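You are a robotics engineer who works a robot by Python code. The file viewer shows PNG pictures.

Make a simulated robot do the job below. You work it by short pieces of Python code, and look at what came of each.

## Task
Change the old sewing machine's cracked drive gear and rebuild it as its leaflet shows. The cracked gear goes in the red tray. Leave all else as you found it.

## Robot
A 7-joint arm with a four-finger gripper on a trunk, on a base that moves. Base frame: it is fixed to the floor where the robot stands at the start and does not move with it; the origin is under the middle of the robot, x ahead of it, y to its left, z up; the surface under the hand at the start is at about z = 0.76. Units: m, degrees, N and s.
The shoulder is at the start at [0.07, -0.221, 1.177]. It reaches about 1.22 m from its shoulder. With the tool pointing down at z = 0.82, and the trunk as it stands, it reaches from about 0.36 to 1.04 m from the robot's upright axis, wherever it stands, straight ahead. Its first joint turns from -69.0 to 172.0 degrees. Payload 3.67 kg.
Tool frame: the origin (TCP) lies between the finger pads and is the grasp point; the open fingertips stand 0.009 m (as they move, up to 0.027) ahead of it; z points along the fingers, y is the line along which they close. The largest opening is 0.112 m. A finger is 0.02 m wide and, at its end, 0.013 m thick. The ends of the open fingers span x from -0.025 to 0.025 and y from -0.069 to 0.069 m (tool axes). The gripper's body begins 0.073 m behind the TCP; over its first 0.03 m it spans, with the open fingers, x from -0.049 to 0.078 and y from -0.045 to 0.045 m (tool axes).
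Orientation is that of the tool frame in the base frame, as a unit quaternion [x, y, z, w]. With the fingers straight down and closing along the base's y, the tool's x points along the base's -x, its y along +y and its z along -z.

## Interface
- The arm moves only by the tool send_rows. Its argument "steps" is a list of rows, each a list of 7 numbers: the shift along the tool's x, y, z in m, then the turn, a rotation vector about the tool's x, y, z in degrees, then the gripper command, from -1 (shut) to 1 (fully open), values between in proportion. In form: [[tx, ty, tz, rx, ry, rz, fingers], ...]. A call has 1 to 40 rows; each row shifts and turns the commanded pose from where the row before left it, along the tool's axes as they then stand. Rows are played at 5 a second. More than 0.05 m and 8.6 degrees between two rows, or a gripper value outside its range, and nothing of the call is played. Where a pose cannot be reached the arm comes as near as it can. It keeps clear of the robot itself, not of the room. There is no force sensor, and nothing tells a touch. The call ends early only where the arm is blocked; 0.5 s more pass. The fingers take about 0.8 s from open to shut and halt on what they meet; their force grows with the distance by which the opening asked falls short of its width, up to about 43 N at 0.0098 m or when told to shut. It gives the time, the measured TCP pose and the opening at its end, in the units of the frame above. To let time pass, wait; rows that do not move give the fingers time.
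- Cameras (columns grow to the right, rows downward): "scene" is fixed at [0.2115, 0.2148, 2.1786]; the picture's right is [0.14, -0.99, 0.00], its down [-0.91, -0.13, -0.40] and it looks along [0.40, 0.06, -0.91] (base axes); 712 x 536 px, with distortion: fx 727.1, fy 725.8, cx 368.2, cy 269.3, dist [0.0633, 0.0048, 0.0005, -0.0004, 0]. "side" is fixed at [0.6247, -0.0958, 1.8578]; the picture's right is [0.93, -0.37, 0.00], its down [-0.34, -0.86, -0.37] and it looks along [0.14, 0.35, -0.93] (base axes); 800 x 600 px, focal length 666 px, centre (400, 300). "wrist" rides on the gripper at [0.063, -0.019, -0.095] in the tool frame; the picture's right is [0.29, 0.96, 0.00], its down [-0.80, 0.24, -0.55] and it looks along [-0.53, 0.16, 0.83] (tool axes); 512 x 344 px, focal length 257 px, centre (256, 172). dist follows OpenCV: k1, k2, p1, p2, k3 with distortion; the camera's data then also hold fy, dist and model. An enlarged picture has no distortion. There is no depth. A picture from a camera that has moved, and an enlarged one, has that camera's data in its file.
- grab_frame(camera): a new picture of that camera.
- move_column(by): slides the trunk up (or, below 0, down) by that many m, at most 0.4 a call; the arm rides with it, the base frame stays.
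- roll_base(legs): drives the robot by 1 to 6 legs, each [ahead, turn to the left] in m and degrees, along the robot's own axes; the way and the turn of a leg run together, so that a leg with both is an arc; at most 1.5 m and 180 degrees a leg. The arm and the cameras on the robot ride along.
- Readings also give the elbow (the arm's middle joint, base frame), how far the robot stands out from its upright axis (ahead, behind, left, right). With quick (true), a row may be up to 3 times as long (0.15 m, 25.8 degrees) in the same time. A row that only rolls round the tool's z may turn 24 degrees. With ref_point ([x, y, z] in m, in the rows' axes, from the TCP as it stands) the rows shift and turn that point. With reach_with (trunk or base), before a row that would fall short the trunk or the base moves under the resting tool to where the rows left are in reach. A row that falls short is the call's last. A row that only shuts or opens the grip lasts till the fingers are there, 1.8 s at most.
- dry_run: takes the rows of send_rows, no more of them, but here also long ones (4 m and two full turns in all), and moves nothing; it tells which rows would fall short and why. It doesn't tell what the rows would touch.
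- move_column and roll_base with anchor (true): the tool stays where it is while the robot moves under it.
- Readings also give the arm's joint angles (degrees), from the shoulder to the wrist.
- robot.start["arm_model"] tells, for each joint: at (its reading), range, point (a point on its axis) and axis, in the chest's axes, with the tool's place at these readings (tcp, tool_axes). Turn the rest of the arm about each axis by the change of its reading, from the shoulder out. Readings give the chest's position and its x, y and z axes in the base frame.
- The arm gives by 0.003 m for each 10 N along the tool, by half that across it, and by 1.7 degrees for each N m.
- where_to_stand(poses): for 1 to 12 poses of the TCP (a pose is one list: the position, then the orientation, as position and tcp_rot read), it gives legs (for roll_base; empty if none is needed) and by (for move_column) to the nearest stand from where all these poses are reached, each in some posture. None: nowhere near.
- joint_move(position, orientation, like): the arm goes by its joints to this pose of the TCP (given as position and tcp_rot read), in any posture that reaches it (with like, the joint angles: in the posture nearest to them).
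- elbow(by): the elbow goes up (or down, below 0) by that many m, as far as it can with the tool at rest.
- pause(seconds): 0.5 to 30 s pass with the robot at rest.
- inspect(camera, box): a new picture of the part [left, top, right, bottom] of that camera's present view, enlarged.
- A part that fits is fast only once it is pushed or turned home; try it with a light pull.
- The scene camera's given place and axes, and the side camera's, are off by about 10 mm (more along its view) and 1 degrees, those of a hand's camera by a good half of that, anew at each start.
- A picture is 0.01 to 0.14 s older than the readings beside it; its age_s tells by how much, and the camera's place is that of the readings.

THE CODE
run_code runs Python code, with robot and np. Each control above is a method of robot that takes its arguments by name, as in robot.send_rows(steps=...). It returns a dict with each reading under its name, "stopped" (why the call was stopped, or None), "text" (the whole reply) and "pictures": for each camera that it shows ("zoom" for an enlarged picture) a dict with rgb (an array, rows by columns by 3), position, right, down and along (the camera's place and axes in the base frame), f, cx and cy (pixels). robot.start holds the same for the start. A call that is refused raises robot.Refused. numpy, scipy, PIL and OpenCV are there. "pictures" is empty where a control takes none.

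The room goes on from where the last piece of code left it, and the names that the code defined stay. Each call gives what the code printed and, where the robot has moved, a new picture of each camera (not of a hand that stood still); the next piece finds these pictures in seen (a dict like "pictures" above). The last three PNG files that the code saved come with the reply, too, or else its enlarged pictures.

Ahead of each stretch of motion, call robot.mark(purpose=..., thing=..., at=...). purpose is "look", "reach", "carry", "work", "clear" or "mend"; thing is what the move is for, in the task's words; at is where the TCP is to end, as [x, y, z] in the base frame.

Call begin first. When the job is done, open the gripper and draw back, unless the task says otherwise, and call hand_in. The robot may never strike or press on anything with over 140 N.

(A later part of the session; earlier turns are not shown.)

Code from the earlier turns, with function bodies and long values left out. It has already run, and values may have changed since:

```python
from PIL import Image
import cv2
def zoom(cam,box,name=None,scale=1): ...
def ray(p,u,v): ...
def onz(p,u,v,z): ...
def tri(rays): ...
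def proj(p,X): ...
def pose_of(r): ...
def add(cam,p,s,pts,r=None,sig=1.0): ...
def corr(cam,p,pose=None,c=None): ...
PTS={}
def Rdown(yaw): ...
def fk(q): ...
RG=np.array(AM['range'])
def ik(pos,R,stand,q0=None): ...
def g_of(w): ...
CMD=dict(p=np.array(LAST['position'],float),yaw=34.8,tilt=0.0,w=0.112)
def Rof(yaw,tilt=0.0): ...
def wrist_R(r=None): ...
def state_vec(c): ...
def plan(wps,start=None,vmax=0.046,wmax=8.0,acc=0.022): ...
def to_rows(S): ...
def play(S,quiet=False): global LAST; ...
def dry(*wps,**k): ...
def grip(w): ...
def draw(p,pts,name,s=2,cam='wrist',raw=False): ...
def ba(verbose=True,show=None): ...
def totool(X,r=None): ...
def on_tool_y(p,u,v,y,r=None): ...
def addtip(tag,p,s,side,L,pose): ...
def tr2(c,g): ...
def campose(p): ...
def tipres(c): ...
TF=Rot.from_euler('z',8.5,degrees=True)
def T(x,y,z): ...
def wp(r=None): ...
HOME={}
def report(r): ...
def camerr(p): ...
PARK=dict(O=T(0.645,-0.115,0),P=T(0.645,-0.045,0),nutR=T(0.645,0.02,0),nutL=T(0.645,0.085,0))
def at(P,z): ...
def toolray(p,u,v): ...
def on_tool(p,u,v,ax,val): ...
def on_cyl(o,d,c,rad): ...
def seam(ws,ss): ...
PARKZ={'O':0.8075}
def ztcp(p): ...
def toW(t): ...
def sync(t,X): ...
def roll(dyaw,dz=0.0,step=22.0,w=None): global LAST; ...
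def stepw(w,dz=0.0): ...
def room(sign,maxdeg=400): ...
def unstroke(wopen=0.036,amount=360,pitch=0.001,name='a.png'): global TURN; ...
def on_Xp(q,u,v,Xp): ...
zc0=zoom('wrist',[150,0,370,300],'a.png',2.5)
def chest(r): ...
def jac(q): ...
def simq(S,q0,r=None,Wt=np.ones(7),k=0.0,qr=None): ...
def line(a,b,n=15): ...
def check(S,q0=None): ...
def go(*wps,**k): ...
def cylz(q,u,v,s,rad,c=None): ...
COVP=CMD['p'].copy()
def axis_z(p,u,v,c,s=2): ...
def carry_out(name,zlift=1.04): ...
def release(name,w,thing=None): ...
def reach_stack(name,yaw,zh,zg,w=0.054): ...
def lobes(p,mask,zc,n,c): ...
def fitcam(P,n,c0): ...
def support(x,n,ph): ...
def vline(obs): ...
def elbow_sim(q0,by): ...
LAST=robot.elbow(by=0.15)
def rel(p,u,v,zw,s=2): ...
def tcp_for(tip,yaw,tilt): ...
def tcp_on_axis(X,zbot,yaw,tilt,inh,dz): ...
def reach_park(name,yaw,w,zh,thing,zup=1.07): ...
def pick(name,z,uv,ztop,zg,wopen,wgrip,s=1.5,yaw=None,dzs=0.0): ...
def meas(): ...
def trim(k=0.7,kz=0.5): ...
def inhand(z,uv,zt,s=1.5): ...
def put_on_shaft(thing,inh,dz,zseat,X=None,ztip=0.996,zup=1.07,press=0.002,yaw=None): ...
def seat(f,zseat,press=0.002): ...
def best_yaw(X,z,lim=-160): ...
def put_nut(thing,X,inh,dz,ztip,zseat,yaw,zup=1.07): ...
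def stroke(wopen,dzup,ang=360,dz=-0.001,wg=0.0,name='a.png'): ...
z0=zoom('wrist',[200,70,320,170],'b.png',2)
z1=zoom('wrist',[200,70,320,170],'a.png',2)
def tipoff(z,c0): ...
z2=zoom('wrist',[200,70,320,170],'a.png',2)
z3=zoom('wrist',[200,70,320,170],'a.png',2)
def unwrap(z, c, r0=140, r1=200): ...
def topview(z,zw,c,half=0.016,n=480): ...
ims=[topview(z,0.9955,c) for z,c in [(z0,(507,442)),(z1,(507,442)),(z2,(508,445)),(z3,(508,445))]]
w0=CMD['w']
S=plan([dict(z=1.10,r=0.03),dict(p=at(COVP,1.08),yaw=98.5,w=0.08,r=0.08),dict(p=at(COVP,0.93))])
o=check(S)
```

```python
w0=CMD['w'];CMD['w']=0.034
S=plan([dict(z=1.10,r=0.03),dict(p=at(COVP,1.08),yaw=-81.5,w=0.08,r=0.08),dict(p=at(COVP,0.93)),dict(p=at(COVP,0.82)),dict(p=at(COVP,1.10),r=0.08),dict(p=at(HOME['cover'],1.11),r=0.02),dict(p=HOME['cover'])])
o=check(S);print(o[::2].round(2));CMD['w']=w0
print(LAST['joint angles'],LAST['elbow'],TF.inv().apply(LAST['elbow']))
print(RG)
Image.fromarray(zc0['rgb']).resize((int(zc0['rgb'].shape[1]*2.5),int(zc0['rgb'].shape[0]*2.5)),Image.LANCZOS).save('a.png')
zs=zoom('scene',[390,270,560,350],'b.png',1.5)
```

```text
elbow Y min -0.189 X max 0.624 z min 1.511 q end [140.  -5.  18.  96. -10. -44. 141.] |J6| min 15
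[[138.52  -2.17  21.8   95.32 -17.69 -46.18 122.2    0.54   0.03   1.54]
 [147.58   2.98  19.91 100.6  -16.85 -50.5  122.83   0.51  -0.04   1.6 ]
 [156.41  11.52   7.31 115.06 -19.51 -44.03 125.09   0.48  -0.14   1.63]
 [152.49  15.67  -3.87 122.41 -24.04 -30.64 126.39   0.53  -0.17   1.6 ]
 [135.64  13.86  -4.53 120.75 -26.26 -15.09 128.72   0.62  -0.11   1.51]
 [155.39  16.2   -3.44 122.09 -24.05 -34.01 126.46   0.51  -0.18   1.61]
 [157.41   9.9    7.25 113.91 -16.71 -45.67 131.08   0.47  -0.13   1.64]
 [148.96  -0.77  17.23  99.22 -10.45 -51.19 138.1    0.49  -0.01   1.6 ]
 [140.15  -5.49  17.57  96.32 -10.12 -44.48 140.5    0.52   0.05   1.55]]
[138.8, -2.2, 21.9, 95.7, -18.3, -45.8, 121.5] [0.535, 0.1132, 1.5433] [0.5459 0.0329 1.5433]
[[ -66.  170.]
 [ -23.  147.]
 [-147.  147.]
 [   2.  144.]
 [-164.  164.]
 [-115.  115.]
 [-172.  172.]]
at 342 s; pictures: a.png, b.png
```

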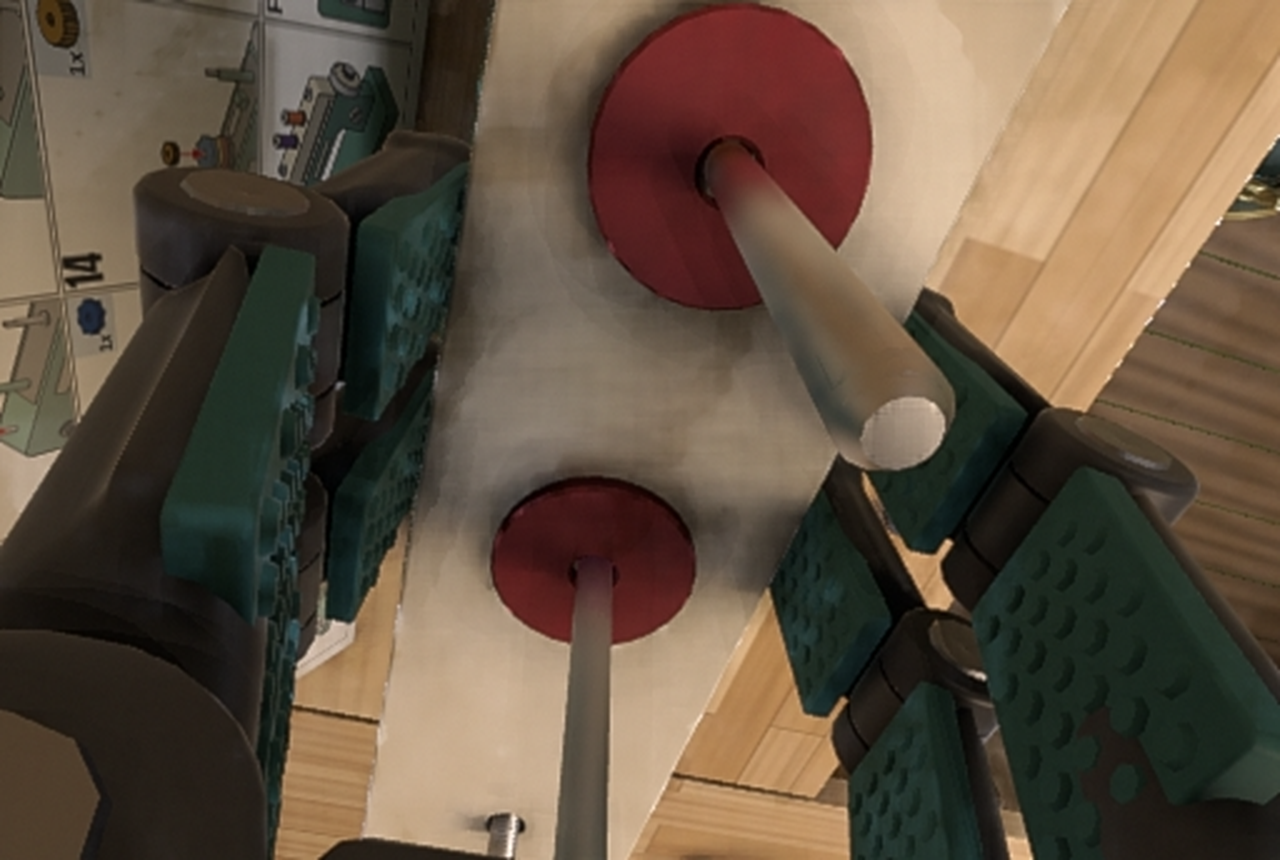

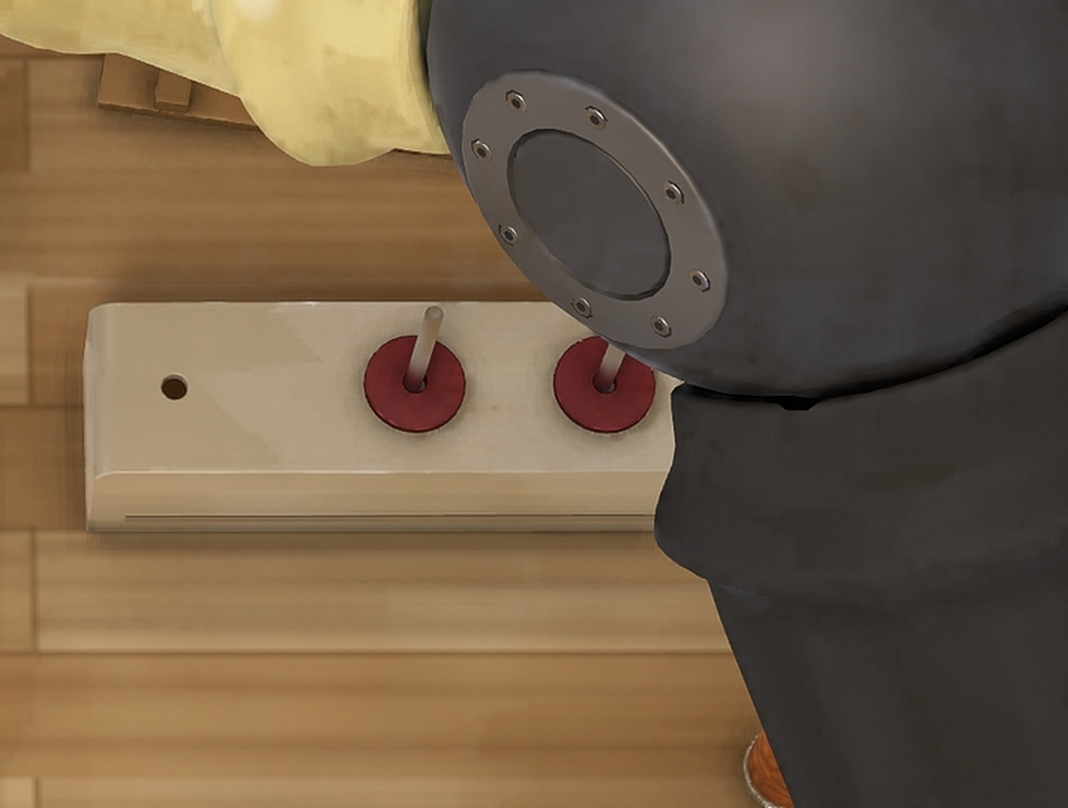

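```python
robot.mark(purpose='clear',thing='brass nut',at=list(at(CMD['p'],1.10)))
stepw(0.036)
robot.mark(purpose='reach',thing='cover',at=list(at(COVP,0.8214)))
go(dict(z=1.09,r=0.03),dict(p=at(COVP,1.04),yaw=-81.5,w=0.08,r=0.08),dict(p=at(COVP,0.875)))
zA=zoom('wrist',[150,0,370,300],'a.png',2.5);camerr(zA)
zs=zoom('scene',[240,245,330,305],'b.png',1.5)
zd=zoom('side',[270,160,350,240],'c.png',1.5)
```

```text
t 342.7 cmd [0.6987 0.4466 1.0133] err [-2.2 -0.4 -0.1] [-0.01 -0.26  0.03] yaw -57.0 w 0.0365 q [138.8, -2.4, 21.8, 95.8, -17.7, -45.9, 122.4]  
elbow Y min -0.172 X max 0.599 z min 1.540 q end [140.  14.  -5. 122. -25. -19. 128.] |J6| min 19
t 346.3 cmd [0.7507 0.0922 0.875 ] err [-2.3  3.  -0.5] [ 0.26 -0.22  0.1 ] yaw -81.5 w 0.0795 q [140.4, 13.9, -4.6, 122.2, -24.9, -18.2, 127.4]  
cam err [-1.5  1.3  1.8] [ 0.25 -0.14 -0.02]
at 346 s; pictures: scene, wrist, side, a.png, b.png, c.png
```

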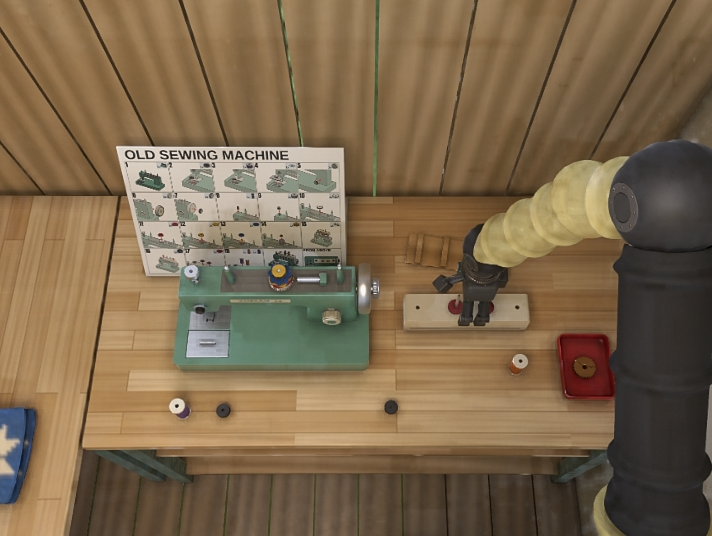

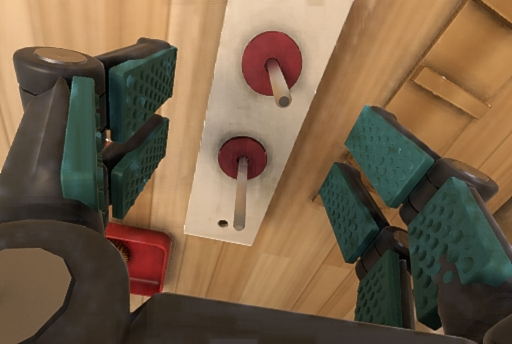

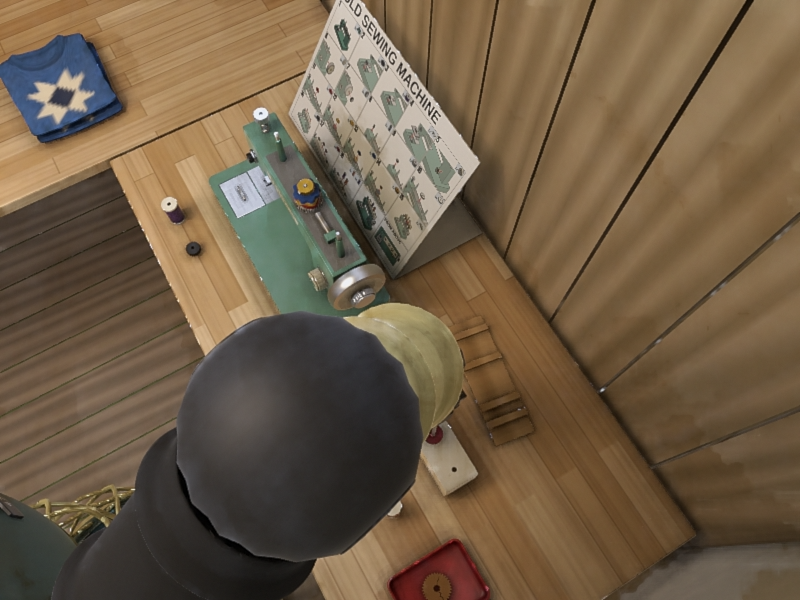

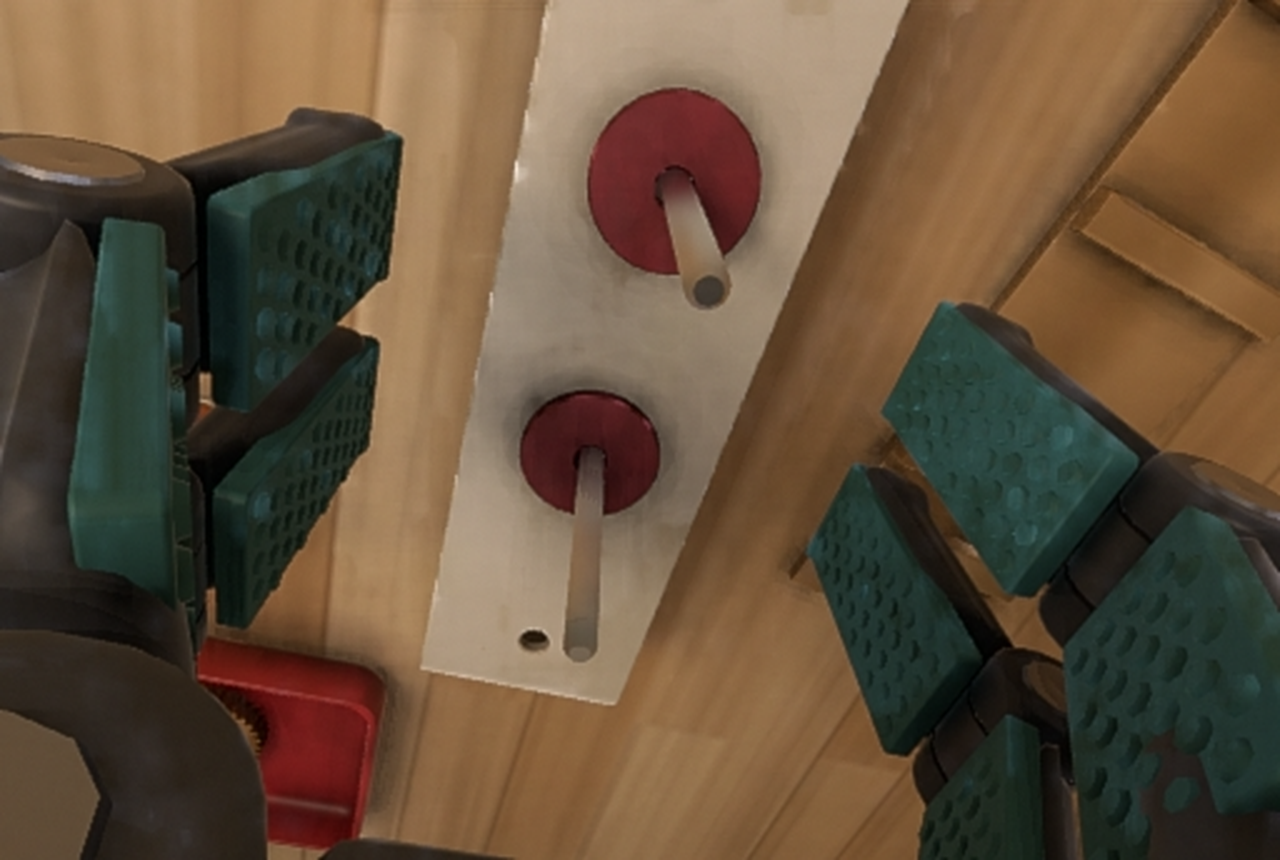

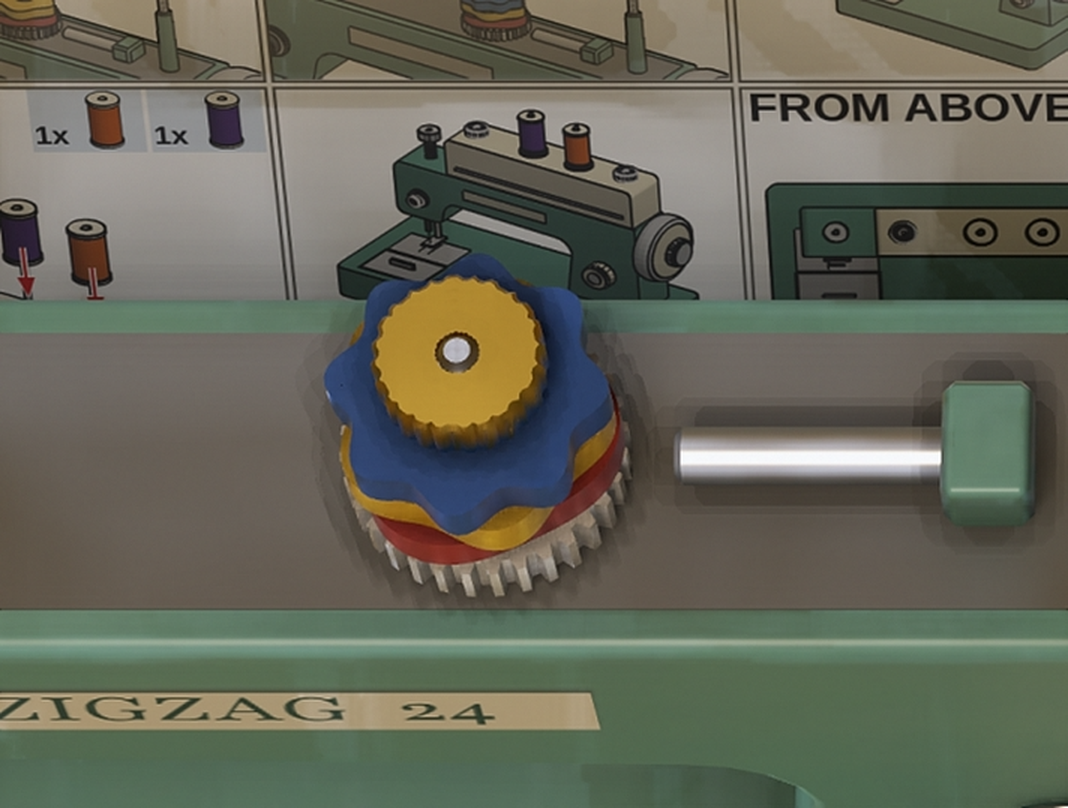

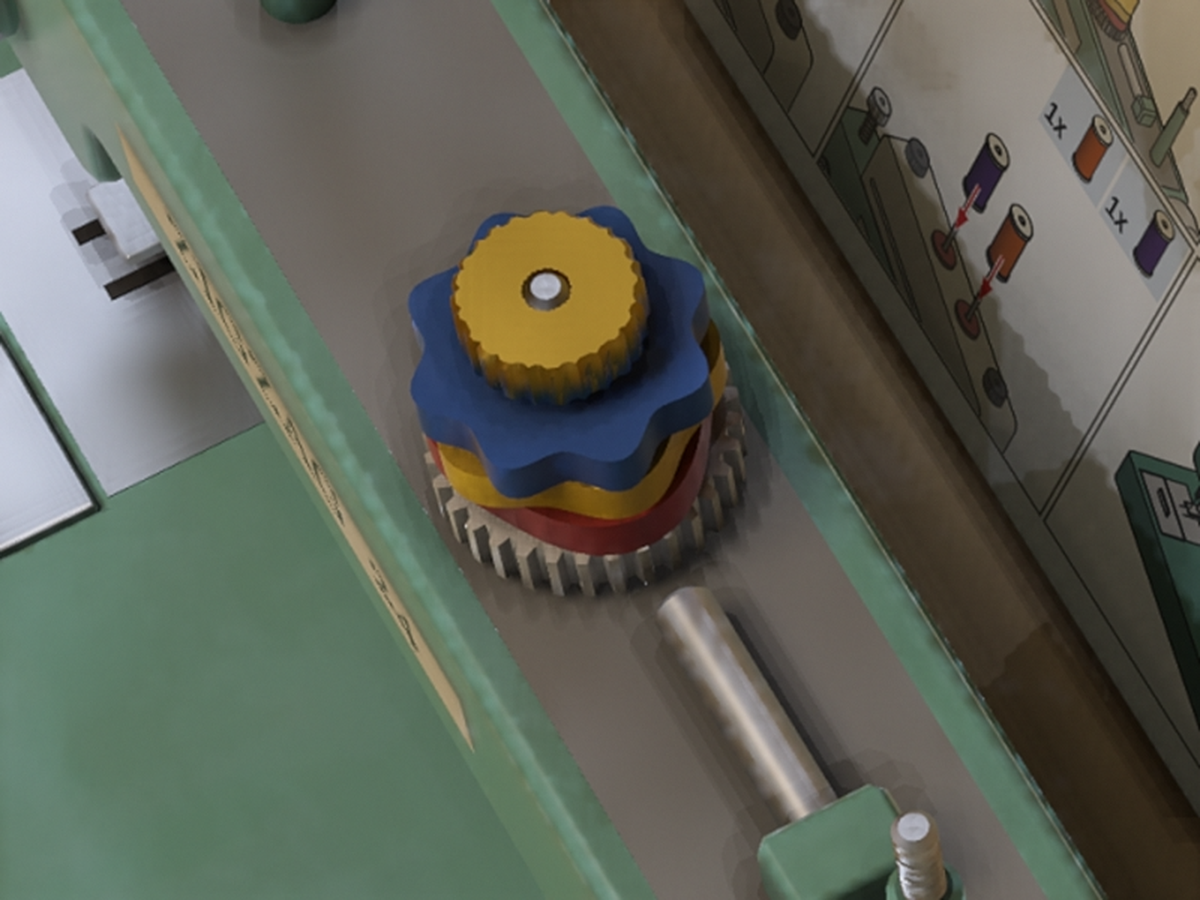

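```python
np.set_printoptions(precision=4,suppress=True)
for n,uv,zw in [('pinP',(708,291),0.8814),('pinO',(580,653),0.8814),('holeR',(534,640),0.8195),('pinPbase',(675,186),0.8215),('pinObase',(590,459),0.8215),('c1',(422,667),0.818),('c2',(615,704),0.818),('e1',(545,0),0.818),('e2',(910,0),0.818)]:
    t=rel(zA,*uv,zw,2.5);print(n,t,CMD['p']+toW(t))
Cc=(PTS['studL']+PTS['studR'])/2;print(Cc,np.degrees(np.arctan2(*(PTS['studL']-PTS['studR'])[[1,0]])))
for n in ['pinP','pinO','studL','studR']: print(n,Rof(-81.5,0).inv().apply(PTS[n]-np.r_[Cc[:2],1.011]))
```

```text
pinP [ 0.024   0.0004 -0.0061] [0.7475 0.116  0.8811]
pinO [-0.0348  0.0005 -0.0061] [0.7563 0.0579 0.8811]
holeR [-0.0957  0.0001  0.0558] [ 0.7649 -0.0024  0.8192]
pinPbase [0.0236 0.0004 0.0538] [0.7476 0.1156 0.8212]
pinObase [-0.0359  0.0001  0.0538] [0.7561 0.0567 0.8212]
c1 [-0.1158 -0.0274  0.0573] [ 0.7407 -0.0264  0.8177]
c2 [-0.1159  0.0283  0.0573] [ 0.7957 -0.0182  0.8177]
e1 [ 0.0442 -0.0284  0.0573] [0.716  0.1317 0.8177]
e2 [0.0608 0.0288 0.0573] [0.7701 0.1566 0.8177]
[0.7    0.4379 1.0195] 98.408631591416
pinP [ 0.024   0.0003 -0.06  ]
pinO [-0.0357  0.0001 -0.0599]
studL [ 0.0985  0.0002 -0.0086]
studR [-0.0985 -0.0002 -0.0084]
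at 346 s; pictures: none, as the robot has not moved
```

```python
go(dict(z=0.8208,w=0.074,v=0.02))
grip(0.040)
zB=zoom('wrist',[150,0,370,300],'a.png',2.5);camerr(zB)
print(np.round((meas()-CMD['p'])*1000,1))
```

```text
elbow Y min -0.119 X max 0.632 z min 1.501 q end [134.  13.  -5. 120. -25. -14. 128.] |J6| min 14
t 348.1 cmd [0.7507 0.0922 0.8208] err [-2.   0.3  0.6] [ 0.07  0.09 -0.06] yaw -81.5 w 0.0744 q [134.0, 13.1, -4.8, 120.6, -23.9, -13.2, 126.8]  
t 348.6 cmd [0.7507 0.0922 0.8208] err [-3.1  1.2  0.6] [ 0.22  0.26 -0.06] yaw -81.5 w 0.058 q [133.9, 13.1, -4.7, 120.6, -23.9, -13.3, 126.7]  
cam err [-1.6  1.7  0.2] [0.19 0.09 0.01]
[-2.3  1.4  0.4]
at 349 s; pictures: scene, wrist, side, a.png
```

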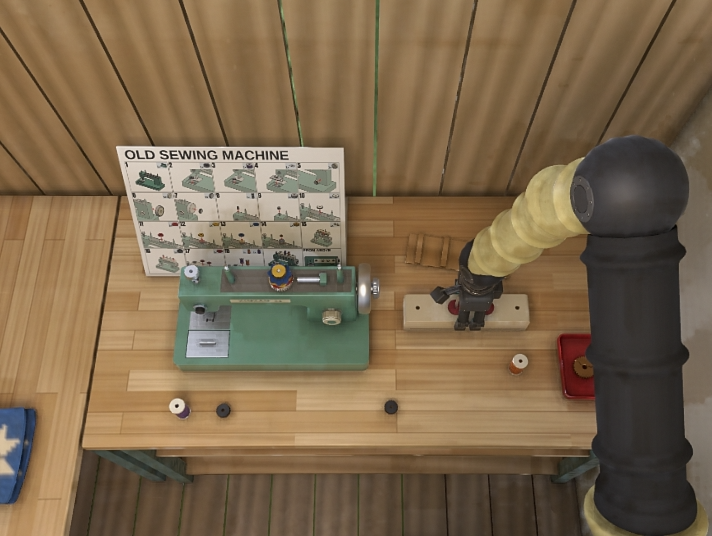

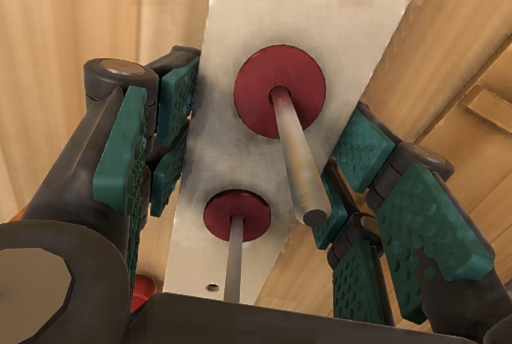

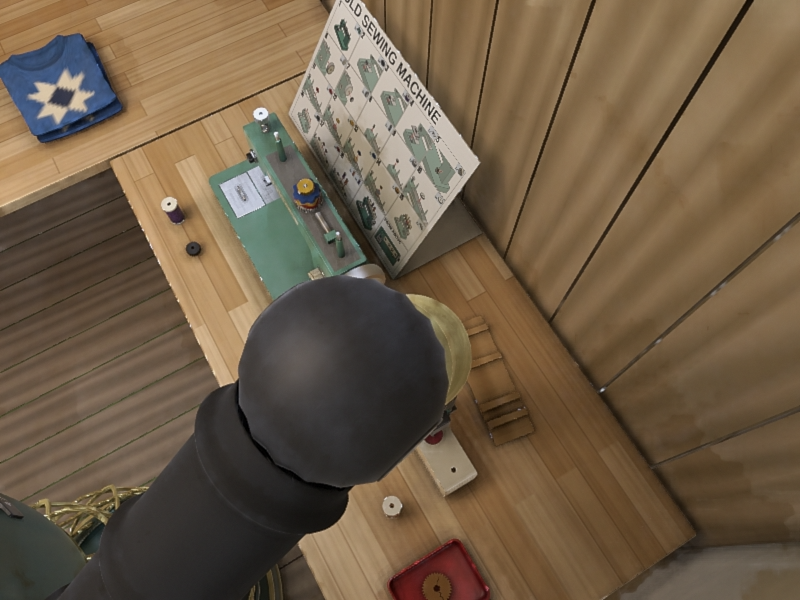

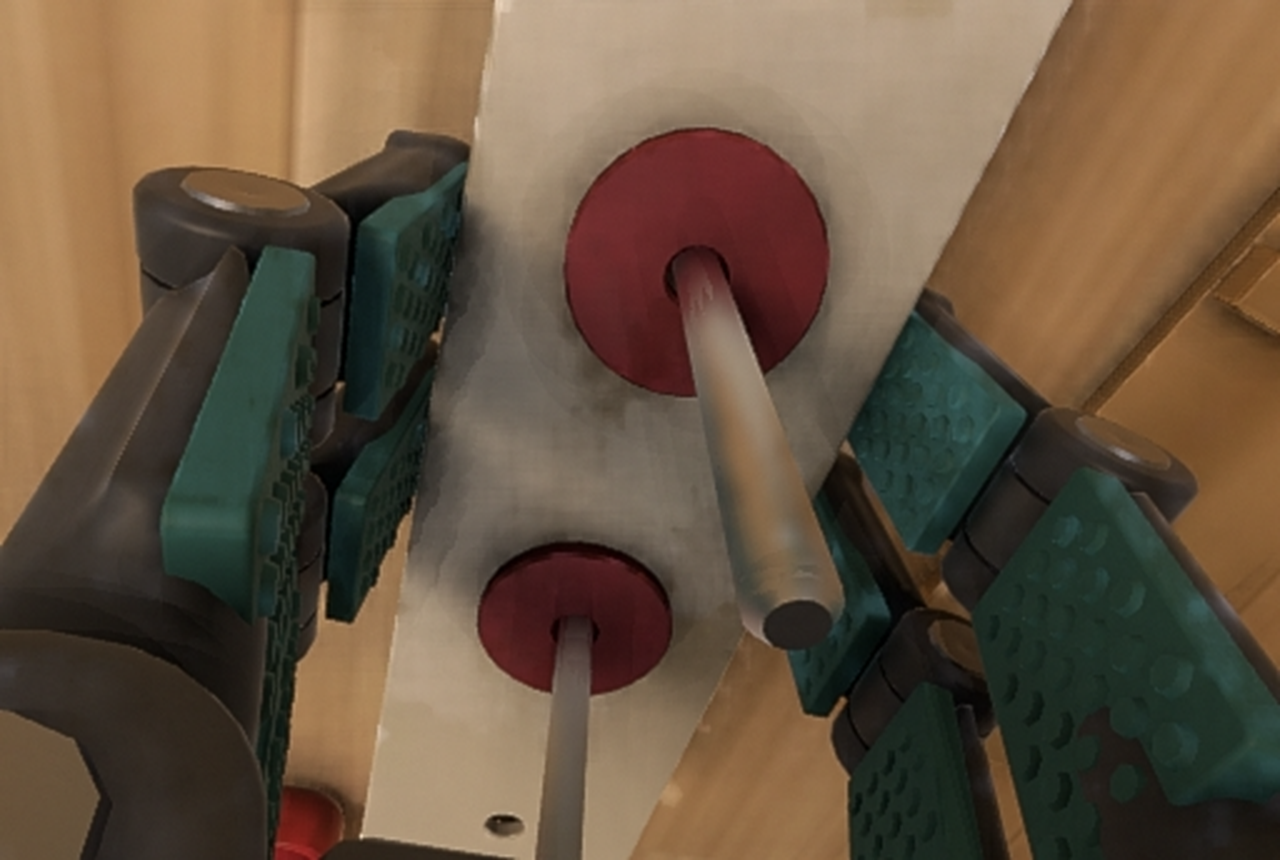

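```python
HC=np.array([0.7001,0.438,1.011])
robot.mark(purpose='carry',thing='cover',at=list(HC))
go(dict(dp=[0,0,0.02],v=0.02,r=0.005),dict(p=at(COVP,1.115),r=0.08),dict(p=at(HC+[0.0008,-0.0008,0],1.115),r=0.025),dict(p=at(HC+[0.0008,-0.0008,0],1.088),v=0.02))
zC=zoom('wrist',[150,0,370,300],'a.png',2.5);camerr(zC)
print(np.round((meas()-HC)*1000,1))
zs=zoom('scene',[200,215,370,310],'b.png',1.8)
```

```text
elbow Y min -0.185 X max 0.632 z min 1.501 q end [145.  -5.  18.  95.  -7. -51. 138.] |J6| min 13
t 352.2 cmd [0.7009 0.4372 1.088 ] err [-2.4  1.5  1.3] [ 0.07  0.09 -0.15] yaw -81.5 w 0.058 q [145.7, -5.2, 17.8, 94.9, -7.3, -51.0, 138.5]  
cam err [-1.6 -0.5  0.9] [ 0.14  0.02 -0.06]
[-1.2 -0.3 78.1]
at 352 s; pictures: scene, wrist, side, a.png, b.png
```

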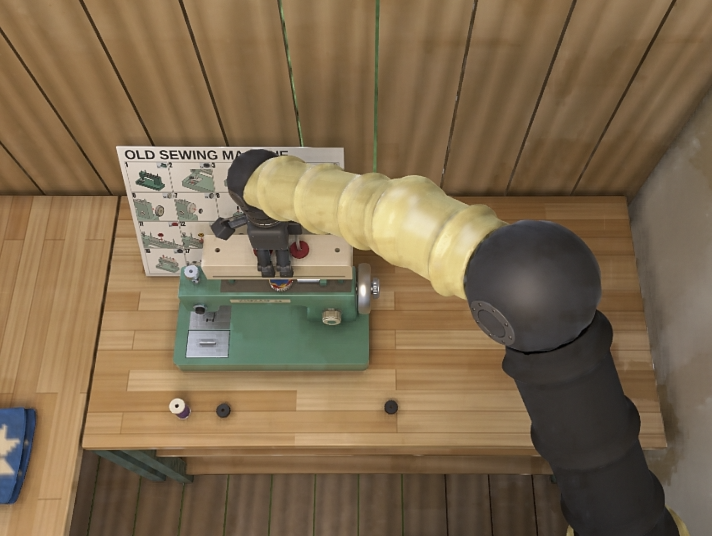

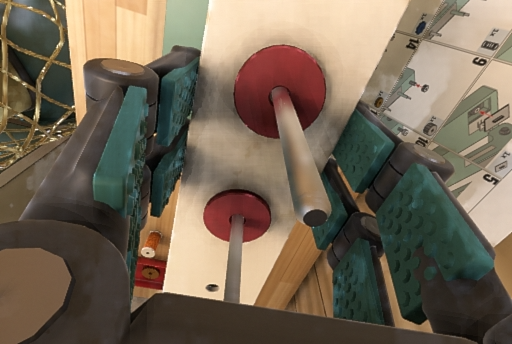

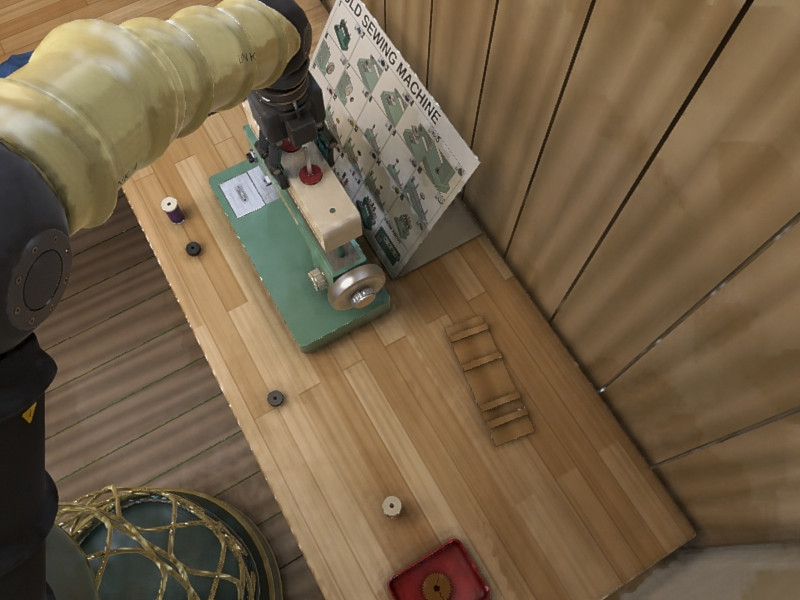

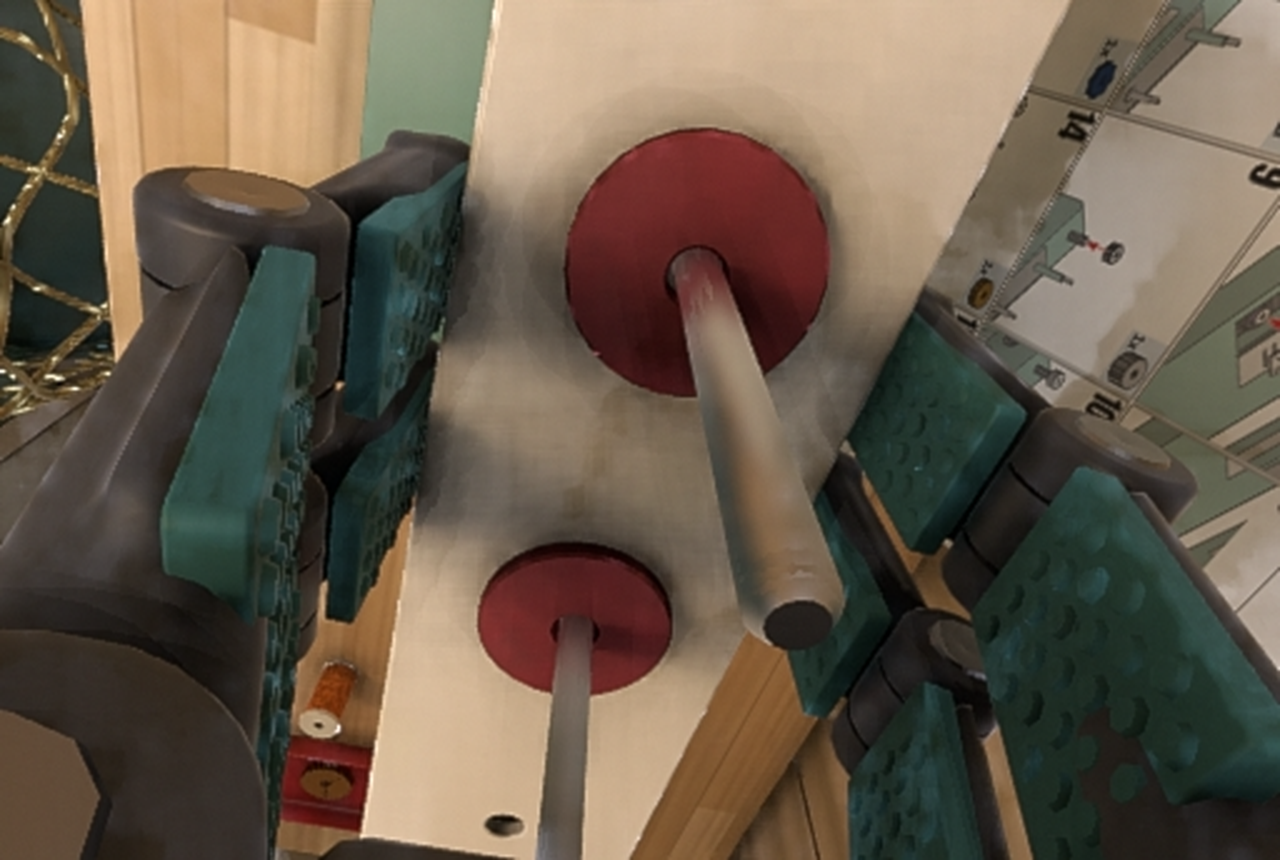

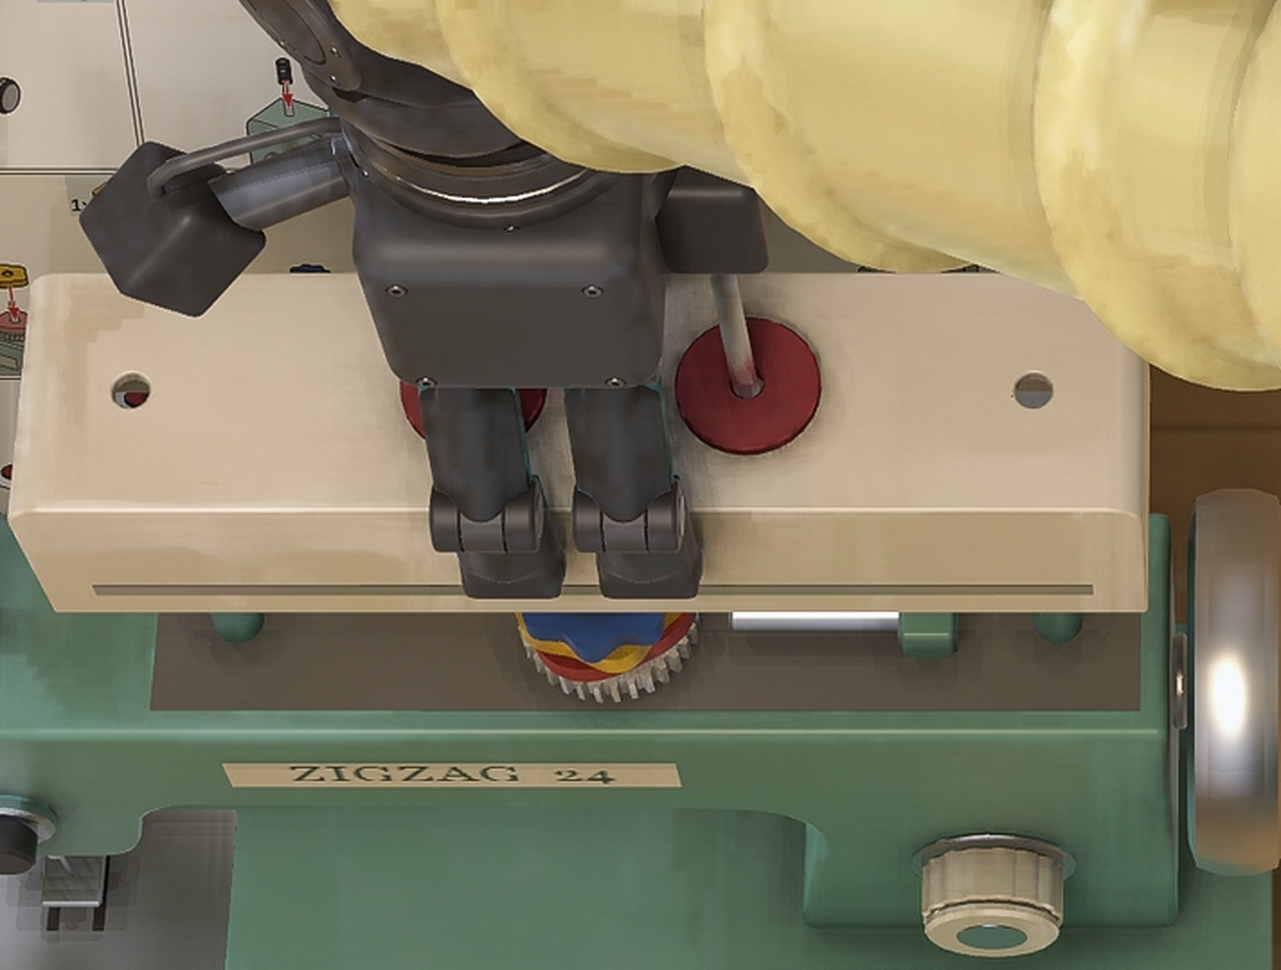

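```python
def onz(cam,p,u,v,s,zw):
    o,d=ray(corr(cam,p),u/s,v/s);return o+d*(zw-o[2])/d[2]
for uv,n in [((131,391),'studL'),((1034,390),'studR')]:
    P=onz('scene',zs,*uv,1.8,1.0873);print(n,P,np.round((P-PTS[n])[:2]*1000,1))
zd=zoom('side',[300,185,370,255],'c.png',1.5)
```

```text
studL [0.6831 0.5351 1.0873] [-2.5 -0.2]
studR [0.7118 0.3407 1.0873] [-2.5  0.3]
at 352 s; pictures: c.png
```

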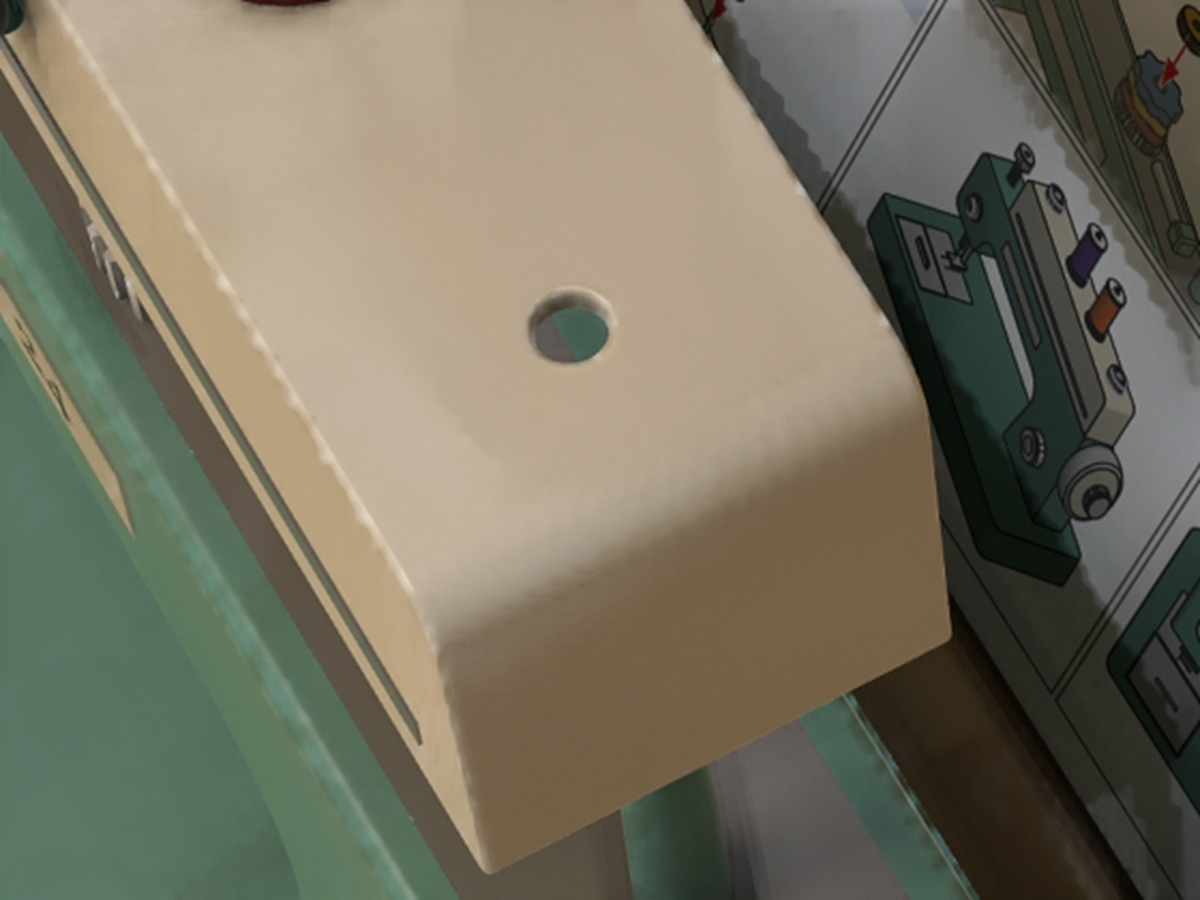

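```python
def tri2(a,b):
    A=np.zeros((3,3));B=np.zeros(3)
    for o,d in (a,b):
        M=np.eye(3)-np.outer(d,d);A+=M;B+=M@o
    P=np.linalg.solve(A,B);return P,[np.linalg.norm(np.cross(P-o,d))*1000 for o,d in (a,b)]
P,res=tri2(ray(corr('scene',zs),1034/1.8,390/1.8),ray(corr('side',zd),571/1.5,325/1.5));print(P,res,np.round((P-PTS['studR'])*1000,1))
```

```text
[0.7131 0.341  1.0849] [np.float64(0.1137294595059322), np.float64(0.11372945950586881)] [-1.3  0.6 65.4]
at 352 s; pictures: none, as the robot has not moved
```

```python
PC=CMD['p']+[0.0010,0,0]
go(dict(p=at(PC,1.075),v=0.01,r=0.004),dict(p=at(PC,1.029),v=0.014))
print(np.round((meas()-HC)*1000,1))
zs=zoom('scene',[200,215,370,310],'b.png',1.8)
zd=zoom('side',[300,195,370,265],'c.png',1.5)
zC=zoom('wrist',[150,0,370,300],'a.png',2.5);camerr(zC)
```

```text
elbow Y min 0.036 X max 0.511 z min 1.559 q end [142.  -6.  17.  96.  -8. -46. 139.] |J6| min 46
t 353.8 cmd [0.7019 0.4372 1.029 ] err [-2.2  0.   2.1] [-0.01  0.16 -0.15] yaw -81.5 w 0.058 q [142.0, -6.0, 17.1, 96.4, -8.1, -45.7, 139.1]  
[-0.7 -0.8 20.1]
cam err [-2.9  0.   2. ] [ 0.14  0.05 -0.18]
at 354 s; pictures: scene, wrist, side, b.png, c.png, a.png
```

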